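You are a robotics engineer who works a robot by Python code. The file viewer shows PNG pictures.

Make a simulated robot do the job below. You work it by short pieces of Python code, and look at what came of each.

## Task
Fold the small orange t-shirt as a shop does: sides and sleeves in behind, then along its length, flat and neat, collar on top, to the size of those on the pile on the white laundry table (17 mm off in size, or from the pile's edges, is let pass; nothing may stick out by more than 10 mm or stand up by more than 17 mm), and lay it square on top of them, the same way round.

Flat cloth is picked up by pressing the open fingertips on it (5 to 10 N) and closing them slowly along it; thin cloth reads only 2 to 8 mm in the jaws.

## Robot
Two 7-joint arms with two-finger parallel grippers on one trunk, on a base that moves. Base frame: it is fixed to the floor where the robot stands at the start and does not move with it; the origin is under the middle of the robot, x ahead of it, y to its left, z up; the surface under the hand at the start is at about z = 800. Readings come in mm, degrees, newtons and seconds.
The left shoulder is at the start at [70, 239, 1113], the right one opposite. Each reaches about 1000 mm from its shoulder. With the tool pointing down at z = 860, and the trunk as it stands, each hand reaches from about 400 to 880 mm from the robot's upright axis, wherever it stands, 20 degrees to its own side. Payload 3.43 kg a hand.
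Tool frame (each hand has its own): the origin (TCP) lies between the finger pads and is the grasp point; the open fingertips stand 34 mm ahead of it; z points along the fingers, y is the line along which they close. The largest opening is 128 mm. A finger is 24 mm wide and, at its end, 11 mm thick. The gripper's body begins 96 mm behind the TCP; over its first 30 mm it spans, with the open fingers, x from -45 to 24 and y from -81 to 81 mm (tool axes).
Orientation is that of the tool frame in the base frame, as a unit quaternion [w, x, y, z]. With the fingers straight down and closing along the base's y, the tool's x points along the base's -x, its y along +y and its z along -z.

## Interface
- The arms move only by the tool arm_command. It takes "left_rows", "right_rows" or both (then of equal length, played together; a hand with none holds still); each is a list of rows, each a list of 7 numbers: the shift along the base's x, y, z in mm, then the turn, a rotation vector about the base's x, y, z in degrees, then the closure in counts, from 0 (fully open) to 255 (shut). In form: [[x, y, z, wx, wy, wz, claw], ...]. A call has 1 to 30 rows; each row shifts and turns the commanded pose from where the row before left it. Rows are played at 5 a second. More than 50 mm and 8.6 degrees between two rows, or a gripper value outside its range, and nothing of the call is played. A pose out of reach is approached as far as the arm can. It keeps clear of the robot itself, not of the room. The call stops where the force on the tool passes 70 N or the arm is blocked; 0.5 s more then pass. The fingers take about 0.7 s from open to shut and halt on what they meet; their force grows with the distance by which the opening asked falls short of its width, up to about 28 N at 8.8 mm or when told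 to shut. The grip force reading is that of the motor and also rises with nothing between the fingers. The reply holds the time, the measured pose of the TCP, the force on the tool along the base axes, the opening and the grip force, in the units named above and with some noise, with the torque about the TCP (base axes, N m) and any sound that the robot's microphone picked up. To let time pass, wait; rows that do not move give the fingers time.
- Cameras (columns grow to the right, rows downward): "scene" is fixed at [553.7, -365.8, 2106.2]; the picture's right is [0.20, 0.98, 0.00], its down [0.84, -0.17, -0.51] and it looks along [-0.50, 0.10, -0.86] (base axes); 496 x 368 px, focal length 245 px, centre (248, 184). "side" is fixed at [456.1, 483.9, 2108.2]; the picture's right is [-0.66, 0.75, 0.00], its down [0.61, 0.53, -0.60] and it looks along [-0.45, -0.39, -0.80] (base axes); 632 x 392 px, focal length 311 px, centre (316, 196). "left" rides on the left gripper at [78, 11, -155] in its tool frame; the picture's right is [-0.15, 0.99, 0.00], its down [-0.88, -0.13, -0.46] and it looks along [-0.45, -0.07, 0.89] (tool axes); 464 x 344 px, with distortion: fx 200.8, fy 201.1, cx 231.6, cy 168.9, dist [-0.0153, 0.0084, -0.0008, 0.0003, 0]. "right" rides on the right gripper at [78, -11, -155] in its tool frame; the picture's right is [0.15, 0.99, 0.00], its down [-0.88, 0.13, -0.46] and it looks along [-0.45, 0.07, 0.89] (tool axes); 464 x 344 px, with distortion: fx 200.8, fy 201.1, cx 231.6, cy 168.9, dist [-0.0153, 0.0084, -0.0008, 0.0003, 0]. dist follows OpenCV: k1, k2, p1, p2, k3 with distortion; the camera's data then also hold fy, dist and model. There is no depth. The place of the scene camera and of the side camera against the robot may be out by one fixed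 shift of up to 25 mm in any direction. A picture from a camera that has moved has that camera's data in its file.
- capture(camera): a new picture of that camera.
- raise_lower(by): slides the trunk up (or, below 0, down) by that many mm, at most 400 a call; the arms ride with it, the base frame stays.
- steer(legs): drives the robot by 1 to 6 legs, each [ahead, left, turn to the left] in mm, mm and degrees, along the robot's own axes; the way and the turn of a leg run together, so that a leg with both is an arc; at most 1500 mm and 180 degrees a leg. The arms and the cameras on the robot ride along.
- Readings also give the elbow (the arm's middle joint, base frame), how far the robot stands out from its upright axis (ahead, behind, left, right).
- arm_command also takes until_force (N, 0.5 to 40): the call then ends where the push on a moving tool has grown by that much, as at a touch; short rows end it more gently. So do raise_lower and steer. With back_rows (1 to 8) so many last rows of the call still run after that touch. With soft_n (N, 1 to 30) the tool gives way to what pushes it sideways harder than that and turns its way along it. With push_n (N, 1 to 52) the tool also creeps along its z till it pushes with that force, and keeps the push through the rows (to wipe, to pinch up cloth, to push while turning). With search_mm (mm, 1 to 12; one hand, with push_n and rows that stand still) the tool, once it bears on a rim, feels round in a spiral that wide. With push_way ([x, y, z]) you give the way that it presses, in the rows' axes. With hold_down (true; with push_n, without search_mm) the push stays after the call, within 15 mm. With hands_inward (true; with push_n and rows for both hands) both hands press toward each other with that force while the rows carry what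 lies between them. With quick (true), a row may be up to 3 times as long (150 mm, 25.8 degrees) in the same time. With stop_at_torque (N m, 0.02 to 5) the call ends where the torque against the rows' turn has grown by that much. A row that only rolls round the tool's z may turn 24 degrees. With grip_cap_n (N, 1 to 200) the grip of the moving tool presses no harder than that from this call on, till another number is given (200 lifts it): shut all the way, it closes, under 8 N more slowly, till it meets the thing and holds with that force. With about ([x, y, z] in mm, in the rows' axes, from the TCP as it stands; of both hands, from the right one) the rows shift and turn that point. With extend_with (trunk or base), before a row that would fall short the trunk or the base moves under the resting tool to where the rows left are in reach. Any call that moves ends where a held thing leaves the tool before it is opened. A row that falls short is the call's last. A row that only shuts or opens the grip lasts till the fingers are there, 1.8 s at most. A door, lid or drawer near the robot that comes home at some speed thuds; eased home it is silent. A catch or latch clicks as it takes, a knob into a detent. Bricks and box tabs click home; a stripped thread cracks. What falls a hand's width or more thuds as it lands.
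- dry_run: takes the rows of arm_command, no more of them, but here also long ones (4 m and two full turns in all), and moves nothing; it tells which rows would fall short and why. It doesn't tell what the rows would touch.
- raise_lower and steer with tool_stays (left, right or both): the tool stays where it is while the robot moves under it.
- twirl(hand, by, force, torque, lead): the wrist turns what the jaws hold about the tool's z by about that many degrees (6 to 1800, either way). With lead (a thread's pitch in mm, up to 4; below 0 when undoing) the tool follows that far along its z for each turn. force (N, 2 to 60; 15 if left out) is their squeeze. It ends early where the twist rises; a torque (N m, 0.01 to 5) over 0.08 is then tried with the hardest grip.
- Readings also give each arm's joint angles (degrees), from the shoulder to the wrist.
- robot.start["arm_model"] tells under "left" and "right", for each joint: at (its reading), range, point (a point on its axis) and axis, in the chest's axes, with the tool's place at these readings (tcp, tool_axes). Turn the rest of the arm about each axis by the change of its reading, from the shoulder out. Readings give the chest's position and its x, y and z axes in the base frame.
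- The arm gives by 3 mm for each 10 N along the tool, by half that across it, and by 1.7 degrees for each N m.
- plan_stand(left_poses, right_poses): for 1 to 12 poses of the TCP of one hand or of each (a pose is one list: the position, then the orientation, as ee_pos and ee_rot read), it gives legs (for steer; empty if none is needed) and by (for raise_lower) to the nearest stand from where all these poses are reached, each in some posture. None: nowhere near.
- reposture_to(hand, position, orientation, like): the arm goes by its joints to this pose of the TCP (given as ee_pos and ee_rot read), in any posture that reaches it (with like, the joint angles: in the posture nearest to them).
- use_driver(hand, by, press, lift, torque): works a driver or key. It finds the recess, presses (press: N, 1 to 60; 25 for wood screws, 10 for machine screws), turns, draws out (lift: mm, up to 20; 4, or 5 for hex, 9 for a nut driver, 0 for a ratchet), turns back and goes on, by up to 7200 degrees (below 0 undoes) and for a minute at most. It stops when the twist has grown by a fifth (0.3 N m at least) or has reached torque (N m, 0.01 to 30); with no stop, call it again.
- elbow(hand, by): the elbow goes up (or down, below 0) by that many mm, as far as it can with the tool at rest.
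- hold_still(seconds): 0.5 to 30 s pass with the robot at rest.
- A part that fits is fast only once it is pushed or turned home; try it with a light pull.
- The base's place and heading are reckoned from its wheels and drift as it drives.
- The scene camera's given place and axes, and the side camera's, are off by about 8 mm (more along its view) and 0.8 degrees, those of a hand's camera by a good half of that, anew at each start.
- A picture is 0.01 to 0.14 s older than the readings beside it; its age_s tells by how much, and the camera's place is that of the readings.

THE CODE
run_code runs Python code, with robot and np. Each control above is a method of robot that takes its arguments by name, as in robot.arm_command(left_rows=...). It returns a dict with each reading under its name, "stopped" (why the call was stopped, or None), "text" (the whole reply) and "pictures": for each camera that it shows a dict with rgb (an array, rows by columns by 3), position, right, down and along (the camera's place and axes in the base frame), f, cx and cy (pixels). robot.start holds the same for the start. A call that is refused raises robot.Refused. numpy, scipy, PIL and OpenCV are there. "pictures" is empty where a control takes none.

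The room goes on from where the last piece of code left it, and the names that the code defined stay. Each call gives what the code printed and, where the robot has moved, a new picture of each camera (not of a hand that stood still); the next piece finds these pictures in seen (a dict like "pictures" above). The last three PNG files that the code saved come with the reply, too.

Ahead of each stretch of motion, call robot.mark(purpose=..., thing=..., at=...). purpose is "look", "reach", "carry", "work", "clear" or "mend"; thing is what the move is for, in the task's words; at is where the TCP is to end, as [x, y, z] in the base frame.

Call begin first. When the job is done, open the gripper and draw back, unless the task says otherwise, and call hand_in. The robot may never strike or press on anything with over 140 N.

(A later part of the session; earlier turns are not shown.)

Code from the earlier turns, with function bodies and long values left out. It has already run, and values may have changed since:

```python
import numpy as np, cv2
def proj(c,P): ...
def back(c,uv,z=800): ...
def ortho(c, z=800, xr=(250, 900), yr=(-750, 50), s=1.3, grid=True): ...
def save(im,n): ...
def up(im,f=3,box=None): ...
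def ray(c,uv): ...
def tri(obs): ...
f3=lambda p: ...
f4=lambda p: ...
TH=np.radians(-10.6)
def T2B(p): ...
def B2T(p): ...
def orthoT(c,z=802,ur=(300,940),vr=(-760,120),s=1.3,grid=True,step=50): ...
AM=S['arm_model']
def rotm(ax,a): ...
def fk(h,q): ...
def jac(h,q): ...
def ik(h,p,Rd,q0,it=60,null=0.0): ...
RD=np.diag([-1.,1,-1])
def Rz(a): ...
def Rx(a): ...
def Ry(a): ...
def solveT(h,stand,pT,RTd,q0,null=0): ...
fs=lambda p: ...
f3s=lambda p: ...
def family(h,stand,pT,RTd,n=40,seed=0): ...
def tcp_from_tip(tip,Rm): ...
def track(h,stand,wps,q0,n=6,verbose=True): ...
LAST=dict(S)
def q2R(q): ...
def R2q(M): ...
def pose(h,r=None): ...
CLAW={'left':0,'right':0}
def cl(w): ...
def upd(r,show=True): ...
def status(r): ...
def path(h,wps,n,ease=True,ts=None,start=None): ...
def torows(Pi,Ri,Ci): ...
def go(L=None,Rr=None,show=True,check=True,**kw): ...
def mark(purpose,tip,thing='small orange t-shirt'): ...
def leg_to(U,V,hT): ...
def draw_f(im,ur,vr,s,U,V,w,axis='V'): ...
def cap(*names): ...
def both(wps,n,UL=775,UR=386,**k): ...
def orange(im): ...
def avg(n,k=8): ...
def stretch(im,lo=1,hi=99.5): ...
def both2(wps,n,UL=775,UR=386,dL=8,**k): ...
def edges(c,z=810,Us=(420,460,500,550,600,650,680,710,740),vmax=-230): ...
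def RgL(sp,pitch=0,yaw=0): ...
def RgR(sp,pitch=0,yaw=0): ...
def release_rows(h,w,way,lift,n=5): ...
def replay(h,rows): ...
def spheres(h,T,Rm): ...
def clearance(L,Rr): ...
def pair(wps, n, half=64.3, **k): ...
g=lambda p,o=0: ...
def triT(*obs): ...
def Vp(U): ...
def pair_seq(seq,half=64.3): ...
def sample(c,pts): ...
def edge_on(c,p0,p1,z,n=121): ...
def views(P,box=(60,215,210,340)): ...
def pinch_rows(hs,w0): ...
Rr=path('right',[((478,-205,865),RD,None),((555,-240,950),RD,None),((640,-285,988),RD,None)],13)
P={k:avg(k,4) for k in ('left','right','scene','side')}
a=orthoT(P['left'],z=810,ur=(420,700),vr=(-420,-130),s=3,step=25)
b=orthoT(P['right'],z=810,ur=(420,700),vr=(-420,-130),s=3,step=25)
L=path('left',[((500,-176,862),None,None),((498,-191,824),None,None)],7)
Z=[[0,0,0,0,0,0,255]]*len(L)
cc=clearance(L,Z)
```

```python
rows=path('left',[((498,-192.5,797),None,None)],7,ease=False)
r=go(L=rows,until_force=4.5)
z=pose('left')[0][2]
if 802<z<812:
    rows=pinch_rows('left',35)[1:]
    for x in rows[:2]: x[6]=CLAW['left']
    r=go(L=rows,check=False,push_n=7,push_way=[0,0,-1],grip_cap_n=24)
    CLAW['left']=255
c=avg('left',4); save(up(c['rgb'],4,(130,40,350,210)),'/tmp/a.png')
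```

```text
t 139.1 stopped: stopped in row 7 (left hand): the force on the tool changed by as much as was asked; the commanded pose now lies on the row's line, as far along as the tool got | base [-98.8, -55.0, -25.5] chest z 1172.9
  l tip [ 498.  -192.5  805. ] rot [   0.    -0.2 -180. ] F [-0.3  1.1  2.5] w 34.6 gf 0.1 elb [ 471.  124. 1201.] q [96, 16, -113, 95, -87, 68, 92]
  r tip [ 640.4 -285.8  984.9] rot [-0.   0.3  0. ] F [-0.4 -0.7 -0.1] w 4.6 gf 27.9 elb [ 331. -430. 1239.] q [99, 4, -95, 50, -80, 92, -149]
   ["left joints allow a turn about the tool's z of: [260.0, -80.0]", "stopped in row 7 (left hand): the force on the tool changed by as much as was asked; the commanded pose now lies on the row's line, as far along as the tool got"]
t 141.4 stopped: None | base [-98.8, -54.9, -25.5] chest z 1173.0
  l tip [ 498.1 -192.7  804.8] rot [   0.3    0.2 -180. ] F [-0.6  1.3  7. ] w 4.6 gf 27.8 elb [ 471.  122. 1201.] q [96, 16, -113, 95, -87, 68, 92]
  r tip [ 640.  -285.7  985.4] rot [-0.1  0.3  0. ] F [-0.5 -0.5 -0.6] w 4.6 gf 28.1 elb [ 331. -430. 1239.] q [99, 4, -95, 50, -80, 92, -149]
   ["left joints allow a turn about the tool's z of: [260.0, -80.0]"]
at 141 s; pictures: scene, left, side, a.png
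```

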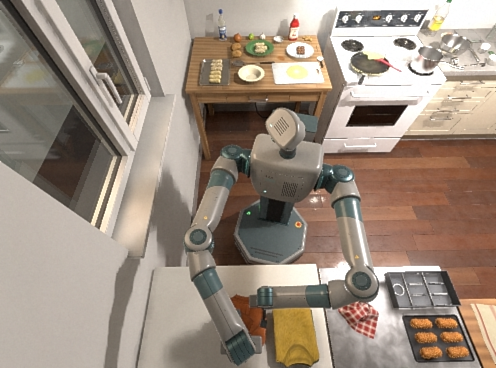

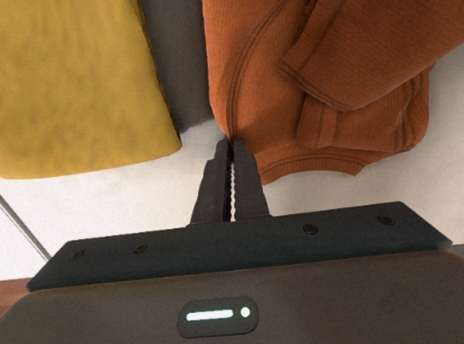

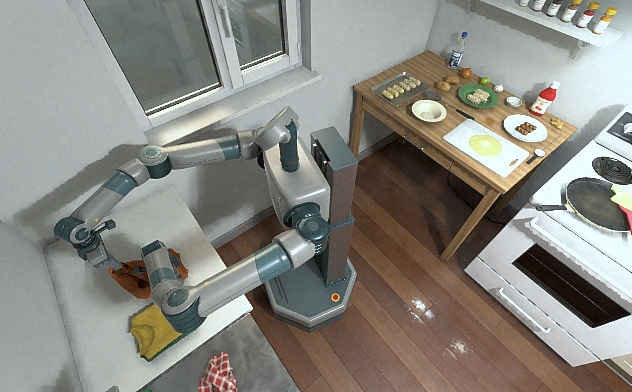

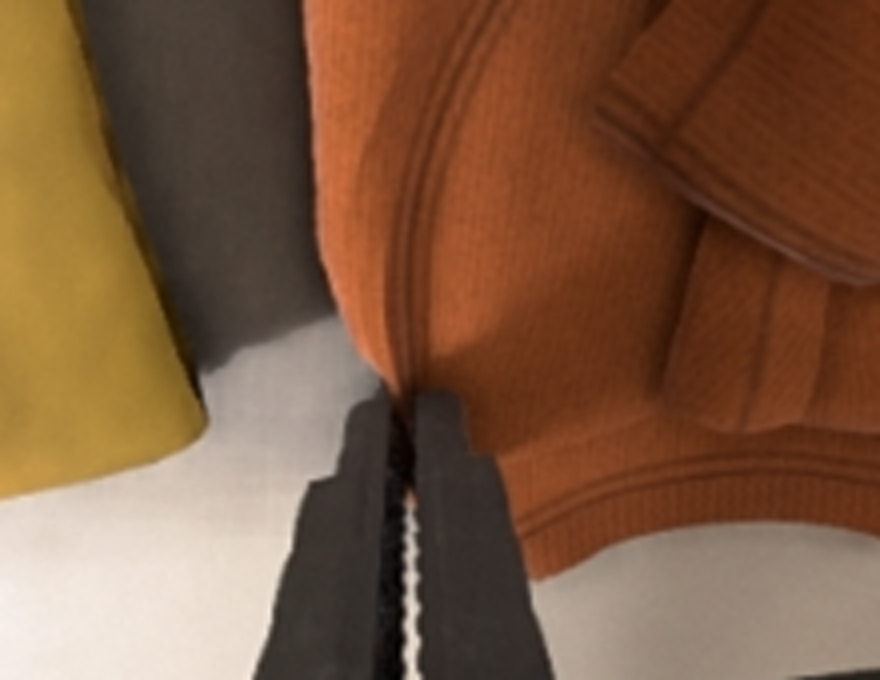

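```python
print(AM['left']['range'],AM['right']['range'])
S2=(-87,-72,-14.9,1173); S1=(-20,-70,-40,1173)
Y=lambda a:Rz(a)@RD
WL=[('s0',(498,-192,805),Y(180)),('s1',(480,-195,950),Y(165)),('s2',(520,-190,1100),Y(120)),('s3',(660,-190,1170),Y(70)),('s4',(790,-205,1175),Y(25))]
WR=[('s0',(640,-286,985),Y(0)),('s1',(620,-400,1080),Y(0)),('s2',(560,-480,1160),Y(5)),('s3',(480,-470,1175),Y(15)),('s4',(450,-365,1175),Y(25))]
qL=track('left',S2,WL,LAST['left_joint angles']); qR=track('right',S2,WR,LAST['right_joint angles'])
def ride(p):
    return np.r_[Rz(-25.1)[:2,:2]@(np.array(p[:2])-[-87,-72])+[-20,-70],p[2]]
print(ride((790,-205,1175)),ride((450,-365,1175)))
seq=[('a',-575,1150,0),('b',-540,1090,-10),('c',-400,940,-35),('d',-225,816,-50),('up',-190,860,-40),('pin',-425,802,0),('arc',-330,930,15),('turn',-240,975,30),('mid',-330,895,40),('end',-415,816,45)]
track('left',S1,[('ride',ride((790,-205,1175)),Y(0))]+[(n,(775,V,z),Rx(a)@RD) for n,V,z,a in seq],qL)
track('right',S1,[('ride',ride((450,-365,1175)),Y(0))]+[(n,(386,V,z),Rx(a)@RD) for n,V,z,a in seq],qR)
```

```text
[[-66.0, 170.0], [-23.0, 147.0], [-147.0, 147.0], [2.0, 144.0], [-164.0, 164.0], [-115.0, 115.0], [-172.0, 172.0]] [[-66.0, 170.0], [-23.0, 147.0], [-147.0, 147.0], [2.0, 144.0], [-164.0, 164.0], [-115.0, 115.0], [-172.0, 172.0]]
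l s0       [  87.   18. -101.   93.  -93.   78.   90.] err 0 0.0 elbow [ 468.  137. 1146.] wrist [ 498. -192. 1075.]
l s1       [ 102.   18. -100.   97.  -79.   82.   77.] err 0 0.0 elbow [ 460.  140. 1258.] wrist [ 480. -195. 1220.]
l s2       [114.  17. -98.  83. -67.  92.  20.] err 0 0.0 elbow [ 433.  136. 1343.] wrist [ 520. -190. 1370.]
l s3       [112.   1. -96.  32. -74. 107. -64.] err 0 0.0 elbow [ 417.   21. 1335.] wrist [ 660. -190. 1440.]
l s4       [ 108.   -4.  -86.   14.  -90.   99. -122.] err 66 9.7 elbow [ 413.  -15. 1311.] wrist [ 698. -162. 1420.]
r s0       [  98.    3.  -95.   47.  -81.   93. -151.] err 0 0.0 elbow [ 329. -418. 1235.] wrist [ 640. -286. 1255.]
r s1       [ 105.   12.  -94.   46.  -78.  100. -160.] err 0 0.0 elbow [ 298. -480. 1286.] wrist [ 620. -400. 1350.]
r s2       [ 112.   23.  -94.   54.  -76.  106. -167.] err 0 0.0 elbow [ 244. -548. 1329.] wrist [ 560. -480. 1430.]
r s3       [ 115.   33.  -91.   76.  -72.  107. -164.] err 0 0.0 elbow [ 191. -606. 1336.] wrist [ 480. -470. 1445.]
r s4       [ 115.   29.  -88.   88.  -67.  105. -158.] err 0 0.0 elbow [ 210. -581. 1345.] wrist [ 450. -365. 1445.]
[ 717.8 -562.5 1175. ] [ 342.  -563.1 1175. ]
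l ride     [ 108.   -4.  -86.   14.  -90.   99. -122.] err 66 9.7 elbow [ 457. -231. 1311.] wrist [ 652. -484. 1420.]
l a        [ 106.   -1.  -85.   14.  -93.   93. -125.] err 88 13.3 elbow [ 473. -224. 1293.] wrist [ 681. -472. 1389.]
l b        [ 102.    2.  -84.   14.  -88.   89. -127.] err 43 6.5 elbow [ 497. -209. 1266.] wrist [ 726. -446. 1342.]
l c        [  88.   15.  -74.    8.  -75.   82. -152.] err 61 9.2 elbow [ 562. -135. 1171.] wrist [ 864. -288. 1167.]
l d        [  71.   30.  -33.    8.  -92.   86. -166.] err 95 18.5 elbow [ 596.  -11. 1077.] wrist [919. -69. 993.]
l up       [  77.   32.  -37.    8.  -98.   93. -166.] err 102 16.8 elbow [ 605.   -5. 1115.] wrist [ 934.  -59. 1062.]
l pin      [  82.    2.  -88.    5.  -92.   82. -137.] err 9 0.3 elbow [ 501. -214. 1117.] wrist [ 767. -418. 1072.]
l arc      [  94.   15. -100.   31.  -89.  101. -125.] err 0 0.0 elbow [ 559. -140. 1195.] wrist [ 775. -400. 1191.]
l turn     [  99.   20. -110.   41.  -87.  111. -124.] err 0 0.0 elbow [ 574. -103. 1226.] wrist [ 775. -375. 1209.]
l mid      [  88.    2. -103.   16. -105.  113. -132.] err 50 3.3 elbow [ 503. -216. 1150.] wrist [ 730. -466. 1124.]
l end      [  84.   -3. -104.   16. -106.  111. -127.] err 123 7.7 elbow [ 475. -241. 1119.] wrist [ 677. -508. 1069.]
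r ride     [ 115.   29.  -88.   88.  -68.  105. -158.] err 0 0.0 elbow [  33. -657. 1345.] wrist [ 342. -563. 1445.]
r a        [ 113.   25.  -90.   80.  -71.  103. -162.] err 0 0.0 elbow [  67. -646. 1333.] wrist [ 386. -575. 1420.]
r b        [ 114.   22.  -96.   94.  -77.   96. -150.] err 0 0.0 elbow [  81. -637. 1335.] wrist [ 386. -493. 1356.]
r c        [ 112.   -5. -114.  108.  -89.   92. -112.] err 0 0.0 elbow [ 227. -497. 1321.] wrist [ 386. -245. 1161.]
r d        [  90.  -23. -114.   98. -101.  105.  -98.] err 47 9.9 elbow [ 297. -391. 1159.] wrist [ 370.  -92. 1019.]
r up       [  86.  -23. -102.   98. -102.  114.  -99.] err 32 5.4 elbow [ 296. -388. 1140.] wrist [ 374.  -65. 1079.]
r pin      [  88.   17. -104.  103.  -95.   76. -134.] err 0 0.0 elbow [ 136. -637. 1156.] wrist [ 386. -425. 1072.]
r arc      [  92.   17.  -90.  106.  -78.   78. -132.] err 0 0.0 elbow [ 141. -633. 1191.] wrist [ 386. -400. 1191.]
r turn     [  87.   14.  -82.  107.  -72.   74. -129.] err 0 0.0 elbow [ 158. -620. 1161.] wrist [ 386. -375. 1209.]
r mid      [  72.   23.  -75.   98.  -72.   78. -149.] err 0 0.0 elbow [  85. -651. 1055.] wrist [ 386. -504. 1102.]
r end      [  62.   26.  -70.   83.  -71.   84. -169.] err 0 0.0 elbow [  50. -647. 1000.] wrist [ 386. -606. 1007.]
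at 141 s; pictures: none, as the robot has not moved
```

```python
WL=[('s0',(498,-192,805),Y(180)),('s1',(480,-200,950),Y(165)),('s2',(530,-200,1100),Y(120)),('s3',(620,-205,1160),Y(75))]
WR=[('s0',(640,-286,985),Y(0)),('s1',(615,-400,1080),Y(0)),('s2',(545,-475,1150),Y(0)),('s3',(465,-480,1165),Y(0))]
qL=track('left',S2,WL,LAST['left_joint angles']); qR=track('right',S2,WR,LAST['right_joint angles'])
for zc in (1173,1210):
    S1=(-20,-70,-40,zc); print('chest',zc)
    seq=[('a0',-545,1168,-38),('a',-520,1125,-38),('c',-380,975,-35),('d',-220,816,-25),('up',-200,860,-20),('over',-330,850,-5),('pin',-420,802,0),('arc',-330,930,5),('turn',-240,975,15),('mid',-330,895,15),('end',-405,816,10)]
    track('left',S1,[WL[-1],('s4',(725,-340,1170),Rx(-15)@Y(25))]+[(n,(745,V,z),Rx(a)@RD) for n,V,z,a in seq],qL)
    track('right',S1,[WR[-1],('s4',(385,-500,1170),Rx(-15)@Y(0))]+[(n,(356,V,z),Rx(a)@RD) for n,V,z,a in seq],qR)
```

```text
l s0       [  87.   18. -101.   93.  -93.   78.   90.] err 0 0.0 elbow [ 468.  137. 1146.] wrist [ 498. -192. 1075.]
l s1       [ 102.   18. -100.   97.  -79.   82.   77.] err 0 0.0 elbow [ 460.  135. 1259.] wrist [ 480. -200. 1220.]
l s2       [114.  15. -98.  80. -67.  93.  19.] err 0 0.0 elbow [ 434.  123. 1341.] wrist [ 530. -200. 1370.]
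l s3       [114.   6. -98.  49. -68. 102. -47.] err 0 0.0 elbow [ 422.   56. 1347.] wrist [ 620. -205. 1430.]
r s0       [  98.    3.  -95.   47.  -81.   93. -151.] err 0 0.0 elbow [ 329. -418. 1235.] wrist [ 640. -286. 1255.]
r s1       [ 106.   13.  -94.   48.  -78.  100. -159.] err 0 0.0 elbow [ 294. -487. 1287.] wrist [ 615. -400. 1350.]
r s2       [ 112.   26.  -94.   61.  -75.  105. -158.] err 0 0.0 elbow [ 233. -565. 1326.] wrist [ 545. -475. 1420.]
r s3       [ 116.   36.  -93.   80.  -71.  106. -148.] err 0 0.0 elbow [ 175. -621. 1333.] wrist [ 465. -480. 1435.]
chest 1173
l s3       [121.  46. -97.  93. -68. 105. -16.] err 0 0.0 elbow [ 582.  117. 1333.] wrist [ 620. -205. 1430.]
l s4       [112.  34. -91.  63. -73.  95. -84.] err 0 0.0 elbow [ 587.   17. 1316.] wrist [ 725. -270. 1431.]
l a0       [ 103.   17.  -78.   36.  -77.   76. -119.] err 0 0.0 elbow [ 557. -119. 1273.] wrist [ 745. -379. 1381.]
l a        [  99.   24.  -78.   50.  -78.   72. -114.] err 0 0.0 elbow [ 585.  -72. 1242.] wrist [ 745. -354. 1338.]
l c        [  84.   46.  -77.   79.  -85.   65. -109.] err 0 0.0 elbow [ 615.   83. 1149.] wrist [ 745. -225. 1196.]
l d        [  68.   59.  -75.   88.  -91.   63. -115.] err 0 0.0 elbow [ 590.  193. 1089.] wrist [ 745. -106. 1061.]
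l up       [  75.   60.  -78.   90.  -90.   71. -112.] err 0 0.0 elbow [ 594.  195. 1120.] wrist [ 745. -108. 1114.]
l over     [  87.   35.  -93.   66.  -89.   80. -108.] err 0 0.0 elbow [ 609.    2. 1151.] wrist [ 745. -307. 1119.]
l pin      [  83.   13.  -93.   33.  -90.   82. -120.] err 0 0.0 elbow [ 551. -147. 1120.] wrist [ 745. -420. 1072.]
l arc      [  96.   28.  -99.   58.  -84.   92. -111.] err 0 0.0 elbow [ 596.  -50. 1209.] wrist [ 745. -354. 1199.]
l turn     [ 102.   33. -105.   66.  -82.  101. -110.] err 0 0.0 elbow [ 603.   -3. 1246.] wrist [ 745. -310. 1236.]
l mid      [  93.   19. -103.   45.  -86.   97. -115.] err 0 0.0 elbow [ 575. -109. 1187.] wrist [ 745. -400. 1156.]
l end      [  83.   -1.  -92.    5.  -96.   90. -133.] err 4 0.2 elbow [ 486. -230. 1122.] wrist [ 742. -449. 1082.]
r s3       [ 114.   10.  -89.   69.  -69.  102. -158.] err 0 0.0 elbow [ 151. -575. 1351.] wrist [ 465. -480. 1435.]
r s4       [ 122.   17.  -95.   92.  -72.  102. -148.] err 0 0.0 elbow [  92. -595. 1394.] wrist [ 385. -430. 1431.]
r a0       [ 130.   15. -108.  104.  -82.  101. -141.] err 0 0.0 elbow [  81. -566. 1438.] wrist [ 356. -379. 1381.]
r a        [ 127.   12. -109.  108.  -83.   99. -134.] err 0 0.0 elbow [ 103. -560. 1426.] wrist [ 356. -354. 1338.]
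r c        [ 117.   -5. -111.  113.  -84.   93. -109.] err 0 0.0 elbow [ 216. -488. 1356.] wrist [ 356. -225. 1196.]
r d        [  97.  -21. -113.  104.  -92.   89.  -95.] err 0 0.0 elbow [ 292. -404. 1207.] wrist [ 356. -106. 1061.]
r up       [ 102.  -20. -108.  106.  -87.   86.  -97.] err 0 0.0 elbow [ 285. -410. 1248.] wrist [ 356. -108. 1114.]
r over     [  96.    7. -105.  113.  -92.   79. -114.] err 0 0.0 elbow [ 191. -586. 1212.] wrist [ 356. -306. 1119.]
r pin      [  88.   20. -105.  109.  -96.   76. -130.] err 0 0.0 elbow [ 121. -648. 1157.] wrist [ 356. -420. 1072.]
r arc      [  98.   14.  -96.  113.  -81.   79. -122.] err 0 0.0 elbow [ 151. -620. 1234.] wrist [ 356. -354. 1199.]
r turn     [  98.   10.  -89.  113.  -75.   76. -117.] err 0 0.0 elbow [ 177. -597. 1236.] wrist [ 356. -310. 1236.]
r mid      [  89.   19.  -92.  112.  -82.   76. -129.] err 0 0.0 elbow [ 125. -646. 1170.] wrist [ 356. -400. 1156.]
r end      [  85.   24.  -98.  107.  -90.   75. -137.] err 0 0.0 elbow [  96. -662. 1134.] wrist [ 356. -452. 1082.]
chest 1210
l s3       [117.  48. -96.  97. -70. 102. -15.] err 0 0.0 elbow [ 590.  122. 1349.] wrist [ 620. -205. 1430.]
l s4       [109.  36. -91.  67. -75.  92. -82.] err 0 0.0 elbow [ 596.   26. 1331.] wrist [ 725. -270. 1431.]
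l a0       [ 100.   19.  -78.   42.  -78.   73. -117.] err 0 0.0 elbow [ 569. -106. 1286.] wrist [ 745. -379. 1381.]
l a        [  96.   25.  -79.   53.  -80.   69. -113.] err 0 0.0 elbow [ 591.  -64. 1257.] wrist [ 745. -354. 1338.]
l c        [  81.   46.  -77.   79.  -86.   62. -110.] err 0 0.0 elbow [ 613.   85. 1167.] wrist [ 745. -225. 1196.]
l d        [  65.   58.  -75.   86.  -92.   60. -116.] err 0 0.0 elbow [ 587.  189. 1109.] wrist [ 745. -106. 1061.]
l up       [  72.   60.  -78.   89.  -91.   68. -113.] err 0 0.0 elbow [ 593.  193. 1140.] wrist [ 745. -108. 1114.]
l over     [  84.   34.  -93.   65.  -90.   77. -109.] err 0 0.0 elbow [ 607.   -2. 1167.] wrist [ 745. -307. 1119.]
l pin      [  80.   11.  -92.   29.  -91.   79. -122.] err 0 0.0 elbow [ 540. -158. 1135.] wrist [ 745. -420. 1072.]
l arc      [  93.   28.  -99.   58.  -86.   90. -110.] err 0 0.0 elbow [ 597.  -50. 1224.] wrist [ 745. -354. 1199.]
l turn     [  99.   34. -105.   66.  -84.   99. -109.] err 0 0.0 elbow [ 606.   -3. 1262.] wrist [ 745. -310. 1236.]
l mid      [  90.   19. -102.   44.  -88.   95. -115.] err 0 0.0 elbow [ 574. -112. 1201.] wrist [ 745. -400. 1156.]
l end      [  80.   -1.  -92.    4.  -96.   87. -134.] err 9 0.3 elbow [ 481. -232. 1139.] wrist [ 737. -445. 1083.]
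r s3       [ 112.   11.  -90.   73.  -70.   99. -156.] err 0 0.0 elbow [ 151. -586. 1369.] wrist [ 465. -480. 1435.]
r s4       [ 119.   18.  -97.   95.  -74.   99. -145.] err 0 0.0 elbow [  96. -604. 1414.] wrist [ 385. -430. 1431.]
r a0       [ 127.   15. -109.  107.  -85.   99. -137.] err 0 0.0 elbow [  91. -573. 1460.] wrist [ 356. -379. 1381.]
r a        [ 125.   12. -111.  110.  -85.   97. -130.] err 0 0.0 elbow [ 115. -565. 1446.] wrist [ 356. -354. 1338.]
r c        [ 113.   -6. -113.  113.  -87.   92. -107.] err 0 0.0 elbow [ 229. -489. 1365.] wrist [ 356. -225. 1196.]
r d        [  91.  -21. -115.  102.  -97.   90.  -95.] err 0 0.0 elbow [ 293. -405. 1206.] wrist [ 356. -106. 1061.]
r up       [  97.  -20. -110.  105.  -91.   86.  -96.] err 0 0.0 elbow [ 290. -411. 1248.] wrist [ 356. -108. 1114.]
r over     [  92.    7. -108.  112.  -96.   78. -114.] err 0 0.0 elbow [ 194. -586. 1220.] wrist [ 356. -306. 1119.]
r pin      [  85.   19. -106.  107. -100.   74. -130.] err 0 0.0 elbow [ 123. -645. 1169.] wrist [ 356. -420. 1072.]
r arc      [  95.   14.  -98.  113.  -85.   77. -122.] err 0 0.0 elbow [ 155. -621. 1246.] wrist [ 356. -354. 1199.]
r turn     [  95.   10.  -91.  114.  -79.   74. -117.] err 0 0.0 elbow [ 180. -598. 1248.] wrist [ 356. -310. 1236.]
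r mid      [  86.   19.  -94.  111.  -86.   74. -129.] err 0 0.0 elbow [ 125. -645. 1183.] wrist [ 356. -400. 1156.]
r end      [  82.   23. -100.  106.  -93.   73. -138.] err 0 0.0 elbow [  97. -659. 1148.] wrist [ 356. -452. 1082.]
at 141 s; pictures: none, as the robot has not moved
```

```python
print(LAST['stands out'],LAST['trunk travel left (down, up)'])
for S1 in [(-20,-70,-48,1190),(-30,-70,-55,1190)]:
    print(S1)
    seq=[('a0',-545,1168,-35),('c',-380,975,-25),('d',-220,816,-8),('pin',-420,802,0),('turn',-240,975,15),('mid',-330,895,20),('end',-405,816,20)]
    track('left',S1,[WL[-1],('s4',(725,-340,1170),Rx(-15)@Y(25))]+[(n,(745,V,z),Rx(a)@RD) for n,V,z,a in seq],qL)
    track('right',S1,[WR[-1],('s4',(385,-500,1170),Rx(-15)@Y(0))]+[(n,(356,V,z),Rx(a)@RD) for n,V,z,a in seq],qR)
```

```text
[810.0, 300.0, 410.0, 320.0] [-654.0, 286.0]
(-20, -70, -48, 1190)
l s3       [119.  58. -93. 101. -70. 109. -11.] err 0 0.0 elbow [ 610.  112. 1312.] wrist [ 620. -205. 1430.]
l s4       [112.  48. -90.  74. -76.  96. -78.] err 0 0.0 elbow [ 617.   26. 1309.] wrist [ 725. -270. 1431.]
l a0       [ 102.   31.  -80.   50.  -79.   77. -111.] err 0 0.0 elbow [ 597. -107. 1279.] wrist [ 745. -390. 1389.]
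l c        [  87.   53.  -80.   82.  -87.   73. -104.] err 0 0.0 elbow [ 633.   51. 1180.] wrist [ 745. -266. 1220.]
l d        [  73.   63.  -82.   89.  -95.   75. -107.] err 0 0.0 elbow [ 620.  129. 1129.] wrist [ 745. -183. 1083.]
l pin      [  82.   29.  -94.   50.  -90.   80. -111.] err 0 0.0 elbow [ 596. -122. 1133.] wrist [ 745. -420. 1072.]
l turn     [ 102.   47. -104.   75.  -85.  102. -105.] err 0 0.0 elbow [ 628.    7. 1247.] wrist [ 745. -310. 1236.]
l mid      [  92.   30. -105.   53.  -87.   99. -110.] err 0 0.0 elbow [ 601. -120. 1199.] wrist [ 745. -422. 1149.]
l end      [  81.    5.  -96.    5.  -98.   96. -132.] err 6 0.2 elbow [ 494. -267. 1122.] wrist [ 740. -493. 1071.]
r s3       [ 113.   -1.  -89.   61.  -70.  101. -164.] err 0 0.0 elbow [ 142. -543. 1358.] wrist [ 465. -480. 1435.]
r s4       [ 120.    8.  -95.   86.  -73.   99. -152.] err 0 0.0 elbow [  79. -571. 1405.] wrist [ 385. -430. 1431.]
r a0       [ 127.    7. -105.   98.  -83.   98. -145.] err 0 0.0 elbow [  64. -552. 1442.] wrist [ 356. -390. 1389.]
r c        [ 113.   -6. -106.  108.  -85.   88. -118.] err 0 0.0 elbow [ 169. -517. 1347.] wrist [ 356. -266. 1220.]
r d        [  91.  -16. -108.  104.  -96.   79. -107.] err 0 0.0 elbow [ 229. -477. 1190.] wrist [ 356. -182. 1083.]
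r pin      [  87.   10. -106.  101.  -96.   75. -136.] err 0 0.0 elbow [ 102. -623. 1164.] wrist [ 356. -420. 1072.]
r turn     [  97.    1.  -90.  107.  -75.   75. -123.] err 0 0.0 elbow [ 151. -578. 1244.] wrist [ 356. -310. 1236.]
r mid      [  85.   12.  -91.  104.  -80.   75. -138.] err 0 0.0 elbow [  90. -631. 1157.] wrist [ 356. -422. 1149.]
r end      [  78.   17.  -92.   96.  -84.   75. -152.] err 0 0.0 elbow [  54. -645. 1105.] wrist [ 356. -497. 1070.]
(-30, -70, -55, 1190)
l s3       [118.  68. -88. 104. -72. 115. -10.] err 0 0.0 elbow [ 618.   98. 1281.] wrist [ 620. -205. 1430.]
l s4       [113.  58. -88.  78. -79.  99. -77.] err 0 0.0 elbow [ 624.   20. 1290.] wrist [ 725. -270. 1431.]
l a0       [ 102.   42.  -80.   58.  -81.   78. -108.] err 0 0.0 elbow [ 611. -103. 1270.] wrist [ 745. -390. 1389.]
l c        [  83.   64.  -76.   86.  -88.   74. -104.] err 0 0.0 elbow [ 634.   50. 1173.] wrist [ 745. -266. 1220.]
l d        [  65.   73.  -74.   92.  -95.   75. -107.] err 0 0.0 elbow [ 617.  127. 1132.] wrist [ 745. -183. 1083.]
l pin      [  81.   41.  -92.   58.  -91.   79. -108.] err 0 0.0 elbow [ 612. -116. 1135.] wrist [ 745. -420. 1072.]
l turn     [ 101.   58. -101.   80.  -88.  104. -104.] err 0 0.0 elbow [ 633.    9. 1233.] wrist [ 745. -310. 1236.]
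l mid      [  93.   42. -104.   61.  -88.  100. -107.] err 0 0.0 elbow [ 616. -114. 1200.] wrist [ 745. -422. 1149.]
l end      [  83.   25. -100.   33.  -92.   96. -118.] err 0 0.0 elbow [ 561. -222. 1136.] wrist [ 745. -497. 1070.]
r s3       [ 112.  -14.  -85.   47.  -74.  104. -172.] err 0 0.0 elbow [ 139. -494. 1346.] wrist [ 465. -480. 1435.]
r s4       [ 119.   -2.  -94.   77.  -74.   98. -158.] err 0 0.0 elbow [  66. -538. 1401.] wrist [ 385. -430. 1431.]
r a0       [ 126.   -1. -103.   90.  -84.   96. -151.] err 0 0.0 elbow [  49. -523. 1436.] wrist [ 356. -390. 1389.]
r c        [ 112.  -14. -105.  101.  -85.   87. -124.] err 0 0.0 elbow [ 140. -496. 1341.] wrist [ 356. -266. 1220.]
r d        [  90.  -23. -107.   97.  -95.   80. -114.] err 0 0.0 elbow [ 194. -461. 1185.] wrist [ 356. -182. 1083.]
r pin      [  87.    1. -105.   93.  -94.   75. -142.] err 0 0.0 elbow [  81. -595. 1161.] wrist [ 356. -420. 1072.]
r turn     [  97.   -7.  -90.  100.  -74.   76. -129.] err 0 0.0 elbow [ 122. -554. 1244.] wrist [ 356. -310. 1236.]
r mid      [  85.    3.  -91.   95.  -78.   77. -144.] err 0 0.0 elbow [  70. -603. 1158.] wrist [ 356. -422. 1149.]
r end      [  78.    7.  -93.   87.  -83.   77. -157.] err 0 0.0 elbow [  41. -615. 1105.] wrist [ 356. -497. 1070.]
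at 141 s; pictures: none, as the robot has not moved
```

```python
ts=np.array([0,0.33,0.68,1])
L=path('left',[(p,Rm,None) for _,p,Rm in WL[1:]],20,ts=ts)
Rr=path('right',[(p,Rm,None) for _,p,Rm in WR[1:]],20,ts=ts)
cc=clearance(L,Rr); print(cc)
print([round(np.linalg.norm(a[0]-b[0])) for a,b in zip(replay('left',L),replay('right',Rr))])
print(np.abs(np.array(L)[:,:6]).max(0).round(1))
if min(cc)>20:
    mark('mend',WL[-1][1])
    r=go(L,Rr)
    P={k:avg(k,3) for k in ('left','right','scene','side')}
    save(np.hstack([up(P['left']['rgb'],2),up(P['right']['rgb'],2)]),'/tmp/a.png')
    save(np.hstack([up(P['scene']['rgb'],4,(150,220,330,368)),up(P['side']['rgb'],4,(40,190,230,338))]),'/tmp/b.png')
```

```text
[72, 76, 80, 85, 89, 94, 96, 95, 92, 89, 88, 88, 87, 89, 95, 103, 113, 123, 131, 138]
[251, 254, 258, 262, 266, 270, 273, 275, 277, 278, 279, 280, 279, 280, 283, 288, 295, 303, 310, 316]
[14.3  3.6 32.9  0.   0.  10. ]
Traceback (most recent call last):
  File "code71", line 9, in <module>
    r=go(L,Rr)
  File "code8", line 45, in go
    r=robot.arm_command(**a,**kw)
Refused: row 10 steps farther than a row can; nothing moved
at 141 s; pictures: scene, side
```

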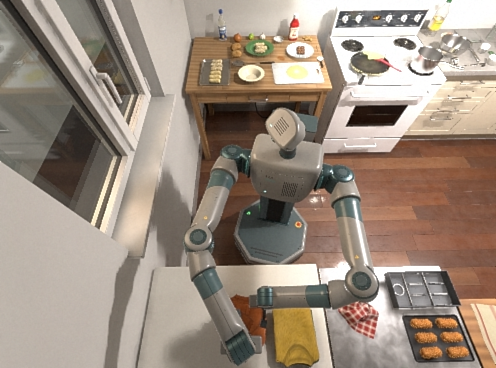

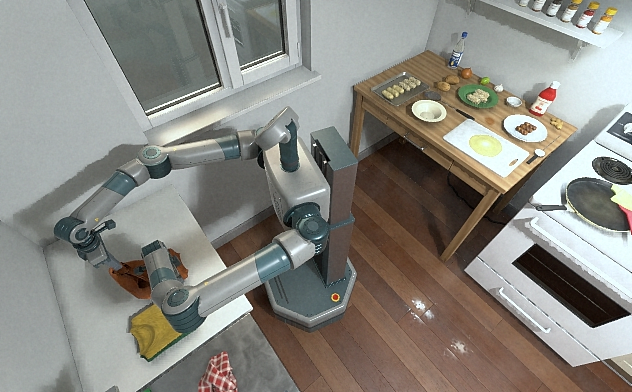

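```python
L=path('left',[(p,Rm,None) for _,p,Rm in WL[1:]],24,ts=ts)
Rr=path('right',[(p,Rm,None) for _,p,Rm in WR[1:]],24,ts=ts)
cc=clearance(L,Rr); print(min(cc),np.abs(np.array(L)[:,:6]).max(0).round(1))
def shots(k=3,bs=(150,220,330,368),bd=(40,190,230,338)):
    P={n:avg(n,k) for n in ('left','right','scene','side')}
    save(np.hstack([up(P['left']['rgb'],2),up(P['right']['rgb'],2)]),'/tmp/a.png')
    save(np.hstack([up(P['scene']['rgb'],4,bs),up(P['side']['rgb'],4,bd)]),'/tmp/b.png')
    return P
if min(cc)>20:
    mark('mend',WL[-1][1])
    r=go(L,Rr)
    P=shots()
```

```text
71 [11.9  3.  27.4  0.   0.   8.4]
t 147.4 stopped: None | base [-98.8, -55.0, -25.5] chest z 1173.4
  l tip [ 619.8 -204.5 1157.3] rot [ 0.1  0.3 75.1] F [-0.7 -0.1 -0.4] w 4.3 gf 26.8 elb [ 435.   68. 1333.] q [112, 8, -90, 53, -74, 105, -43]
  r tip [ 465.  -481.  1165.3] rot [ 0.1 -0.2  0. ] F [ 0.5 -1.1 -0.5] w 4.6 gf 27.8 elb [ 170. -627. 1341.] q [118, 37, -95, 83, -69, 104, -147]
   ["left joints allow a turn about the tool's z of: [130.0, -220.0]", "right joints allow a turn about the tool's z of: [340.0, -20.0]"]
at 148 s; pictures: scene, right, left, side, a.png, b.png
```

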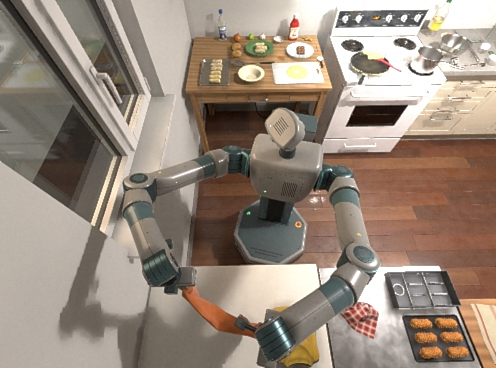

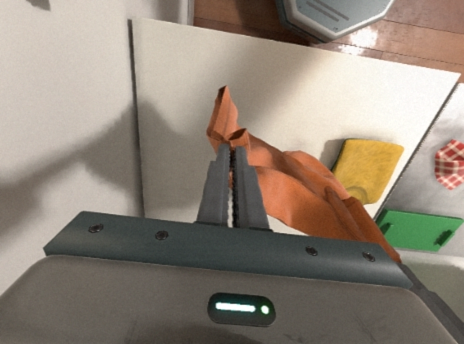

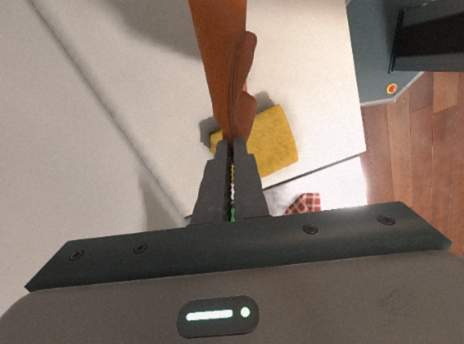

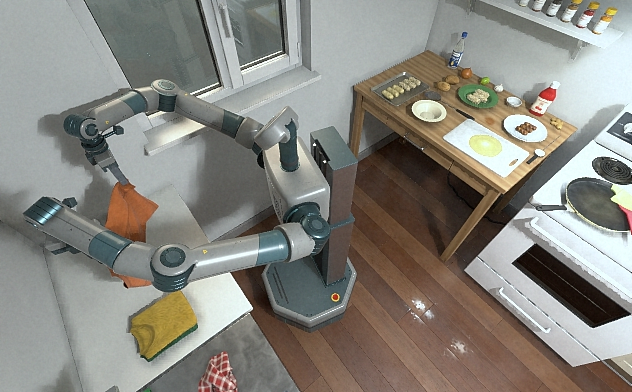

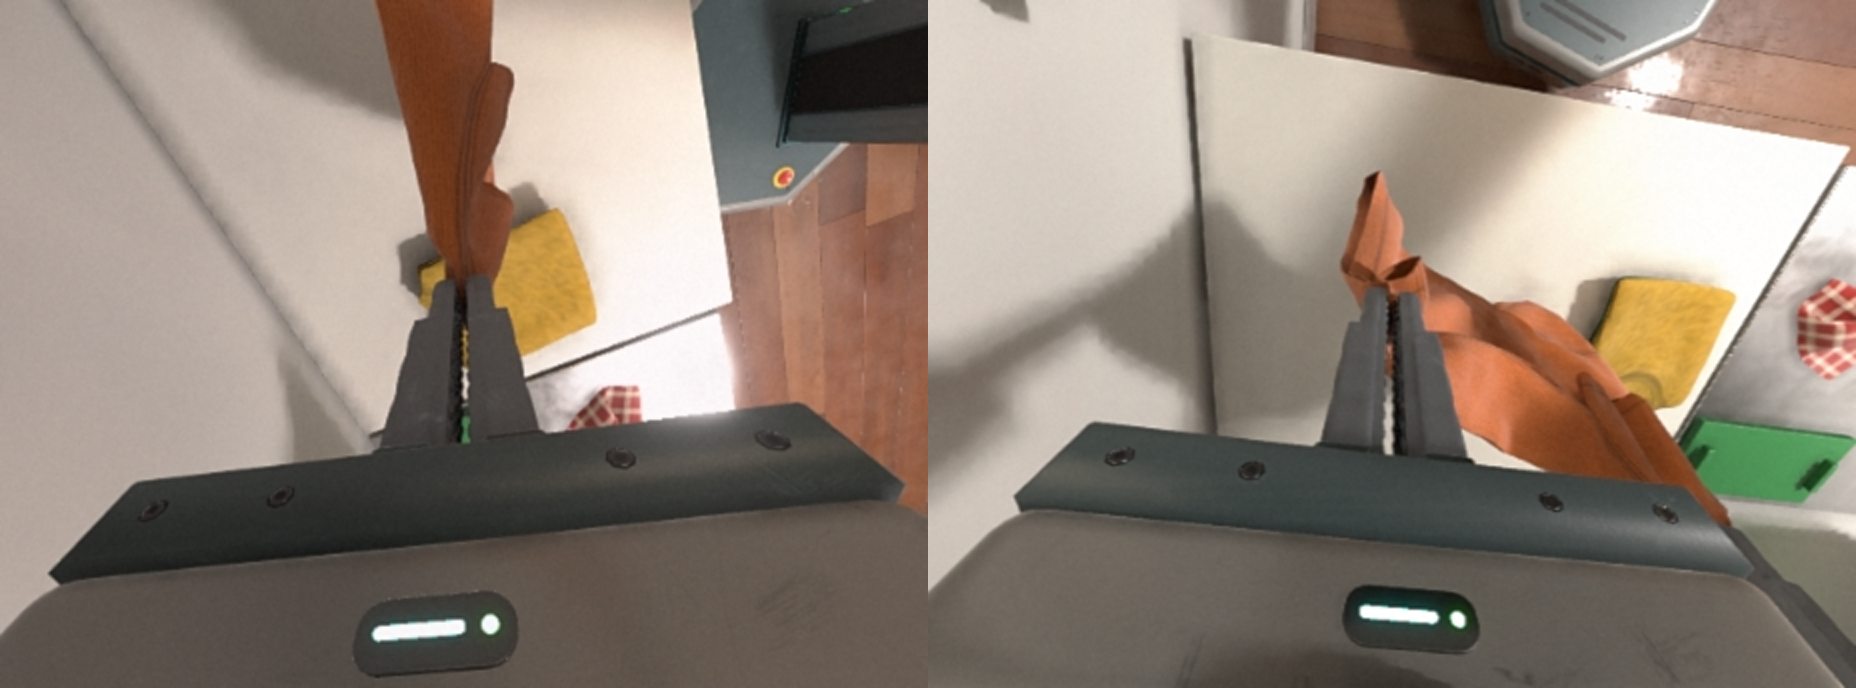

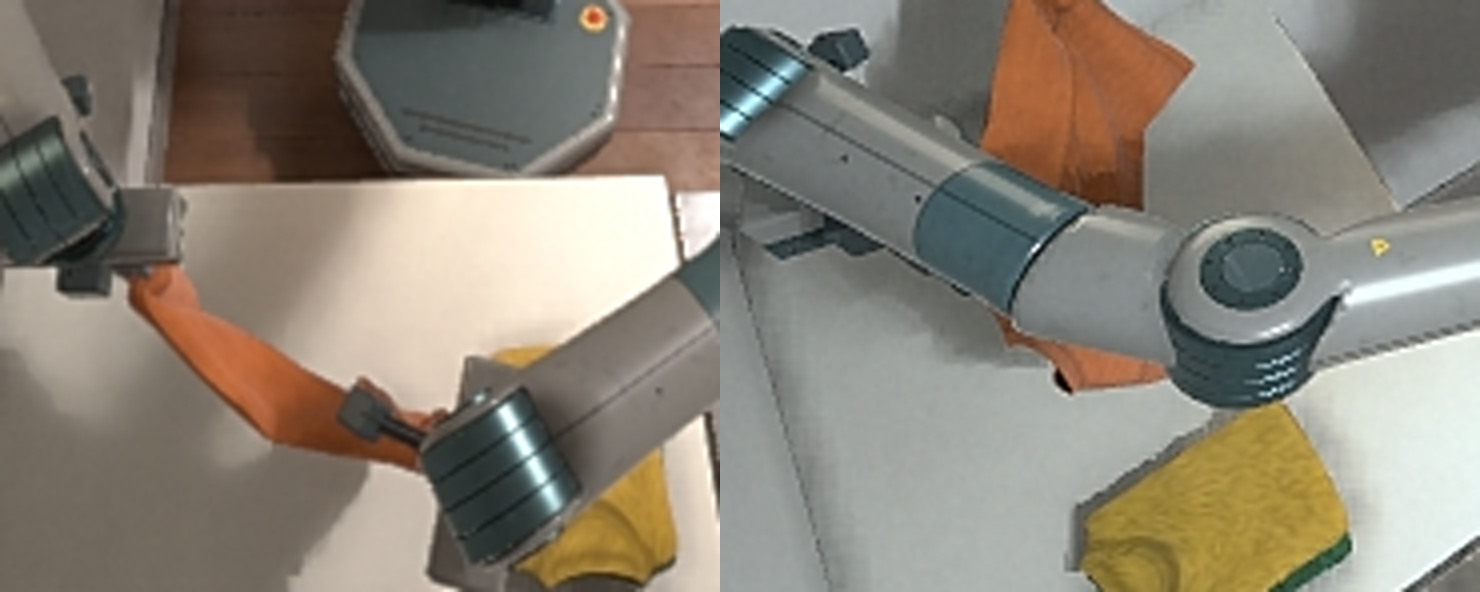

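```python
leg=leg_to(-24,-70,-48); print(leg)
mark('mend',pose('left')[0])
r=upd(robot.steer(legs=[leg],tool_stays='both'))
x,y,hd=LAST['robot x, y, heading']; print(B2T([x,y,0]),hd-np.degrees(TH))
```

```text
[53.31394489066366, 35.26452008489485, -33.1]
t 153.1 stopped: None | base [-36.1, -62.2, -59.3] chest z 1173.0
  l tip [ 616.9 -210.  1156.7] rot [ 0.3  0.3 74. ] F [-0.1 -0.4 -0.6] w 4.3 gf 27.0 elb [ 606.  104. 1300.] q [120, 58, -91, 101, -69, 111, -12]
  r tip [ 458.9 -486.2 1164.9] rot [-0.1 -0.  -0.9] F [-1.3 -0.1 -0.3] w 4.6 gf 27.5 elb [ 131. -542. 1352.] q [115, -2, -88, 60, -69, 103, -164]
[-24.  -67.8   0. ] -48.699999999999996
at 153 s; pictures: scene, right, left, side
```

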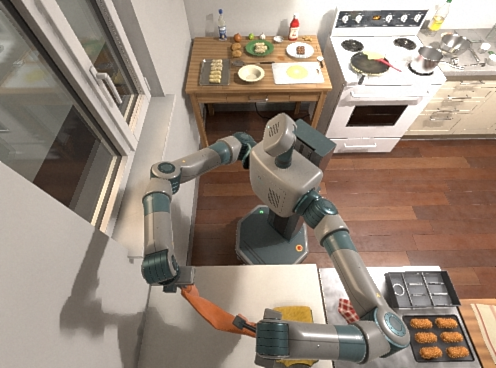

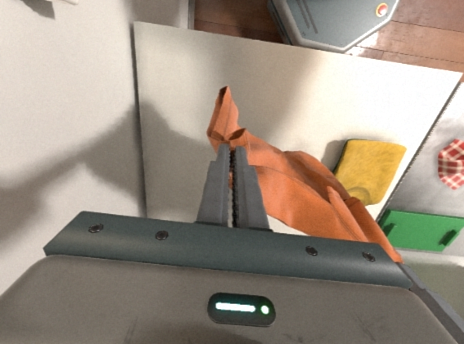

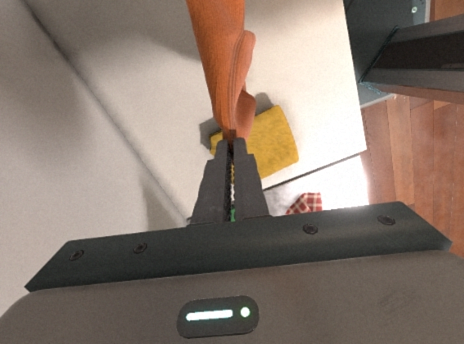

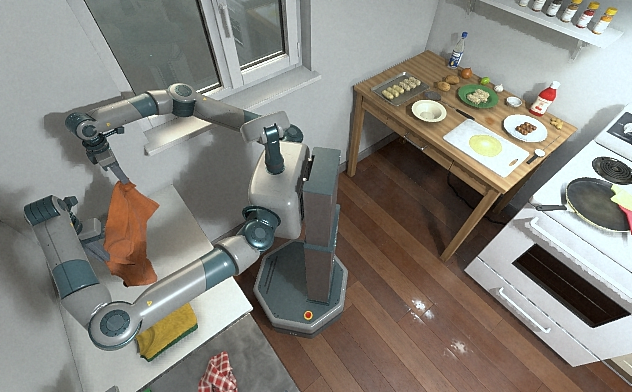

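```python
ts=np.array([0,0.5,1])
L=path('left',[((712,-360,1168),Rx(-12)@Y(28),None),((742,-545,1165),Rx(-30)@RD,None)],18,ts=ts)
Rr=path('right',[((392,-515,1168),Rx(-15)@RD,None),((360,-545,1165),Rx(-30)@RD,None)],18,ts=ts)
cc=clearance(L,Rr); print(min(cc),np.abs(np.array(L)[:,:6]).max(0).round(1),np.linalg.norm(np.array(L)[:,3:6],axis=1).max())
print([round(np.linalg.norm(a[0]+34*a[1][:,2]-b[0]-34*b[1][:,2])) for a,b in zip(replay('left',L),replay('right',Rr))])
if min(cc)>20:
    mark('mend',(742,-545,1165))
    r=go(L,Rr)
    if r: P=shots(bs=(100,220,280,368),bd=(30,140,220,288))
```

```text
142 [ 9.7 25.4  1.7  2.6  0.9  6.1] 6.452245727041089
[319, 321, 323, 327, 333, 339, 345, 351, 356, 359, 363, 368, 372, 375, 378, 380, 381, 382]
t 157.9 stopped: None | base [-36.1, -62.2, -59.2] chest z 1172.9
  l tip [ 739.8 -547.1 1165.5] rot [-30.3  -0.1   0. ] F [-1.7  0.6  0. ] w 4.1 gf 26.7 elb [ 580. -127. 1292.] q [107, 28, -86, 46, -76, 81, -112]
  r tip [ 358.8 -545.5 1164.9] rot [-29.9   0.1   0. ] F [ 1.6 -2.   0.5] w 4.6 gf 27.1 elb [  53. -562. 1418.] q [126, 8, -100, 94, -81, 100, -149]
   ["left joints allow a turn about the tool's z of: [60.0, -290.0]", "right joints allow a turn about the tool's z of: [340.0, -20.0]"]
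at 158 s; pictures: scene, right, left, side, a.png, b.png
```

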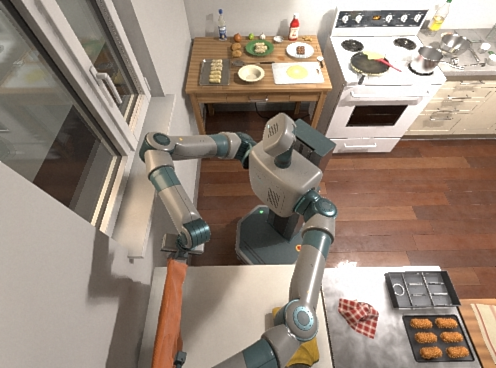

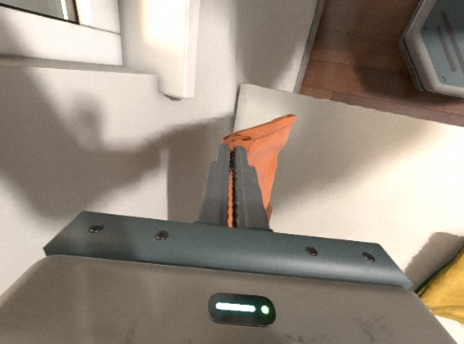

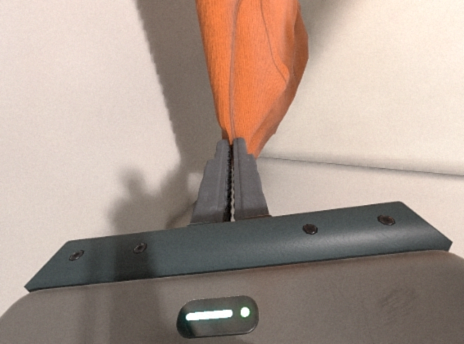

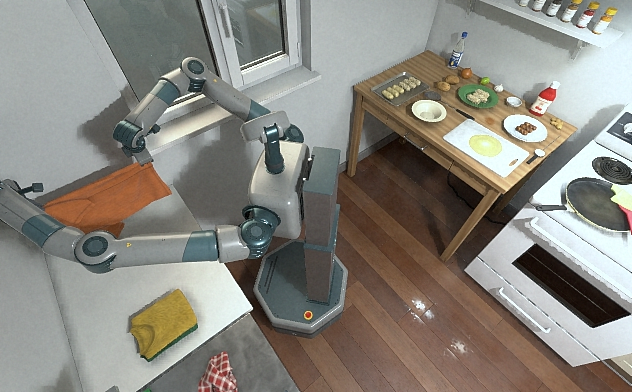

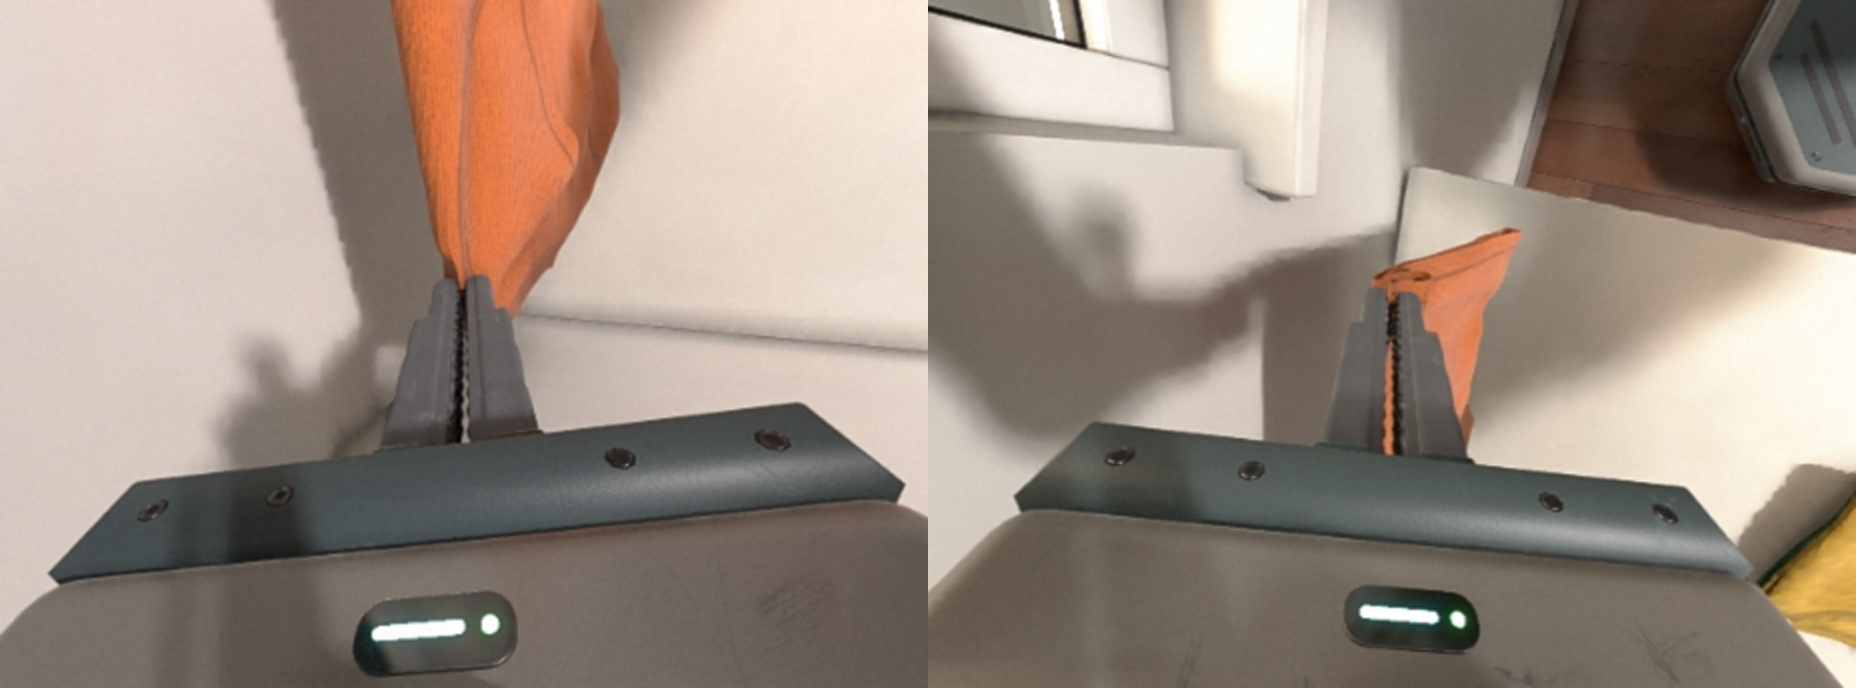

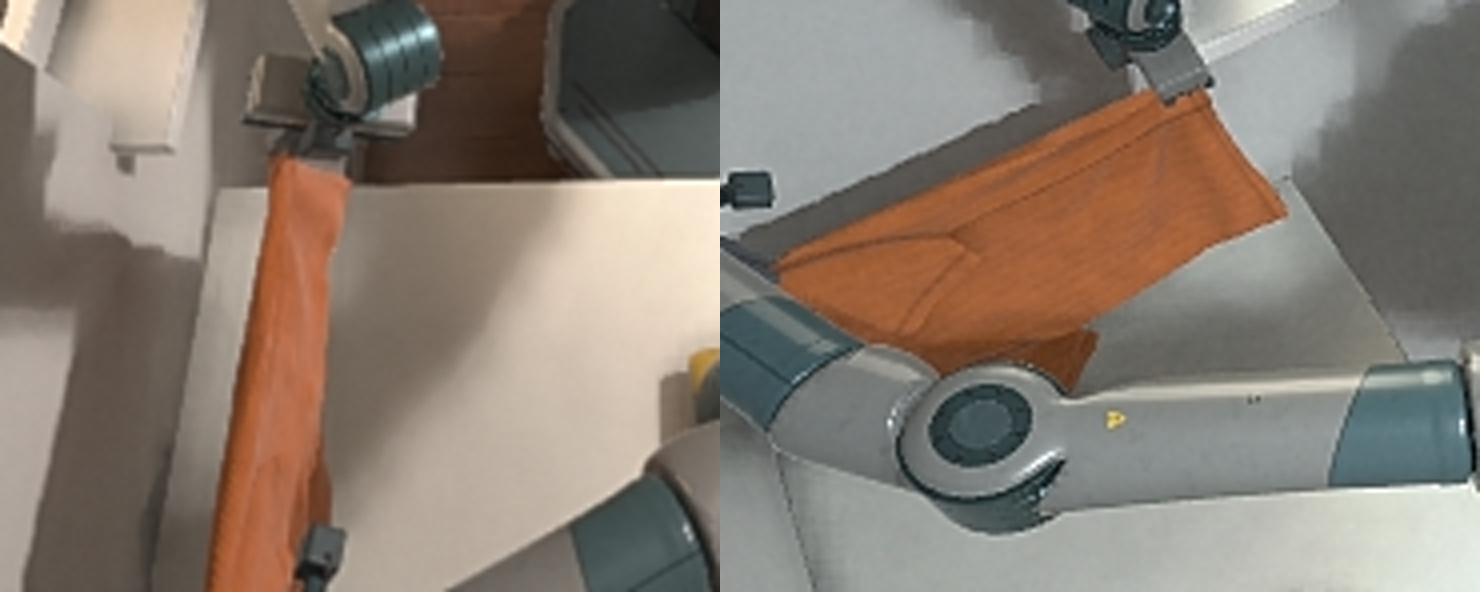

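```python
def orthoV(c,V0,ur=(280,850),zr=(780,1220),s=2,step=50):
    us=ur[1]-np.arange(int((ur[1]-ur[0])*s))/s; zs=zr[1]-np.arange(int((zr[1]-zr[0])*s))/s
    U,Z=np.meshgrid(us,zs)
    uv,zz=proj(c,T2B(np.stack([U,np.full_like(U,V0),Z],-1))); uv[zz<=1]=-10
    im=cv2.remap(np.ascontiguousarray(c['rgb']),uv[...,0].astype(np.float32),uv[...,1].astype(np.float32),cv2.INTER_CUBIC)
    ov=im.copy()
    for x in range(int(np.ceil(ur[0]/step)*step),ur[1],step):
        q=int((ur[1]-x)*s); cv2.line(ov,(q,0),(q,im.shape[0]),(0,255,255),1)
        for I in (im,ov): cv2.putText(I,str(x),(q+2,12),0,0.4,(0,0,255),1)
    for z in range(int(np.ceil(zr[0]/step)*step),zr[1],step):
        q=int((zr[1]-z)*s); cv2.line(ov,(0,q),(im.shape[1],q),(0,255,255),1)
        for I in (im,ov): cv2.putText(I,str(z),(2,q-2),0,0.4,(0,0,255),1)
    return cv2.addWeighted(im,0.7,ov,0.3,0)
c=avg('side',10)
save(orthoV(c,-548),'/tmp/a.png')
```

```text
at 159 s; pictures: a.png
```

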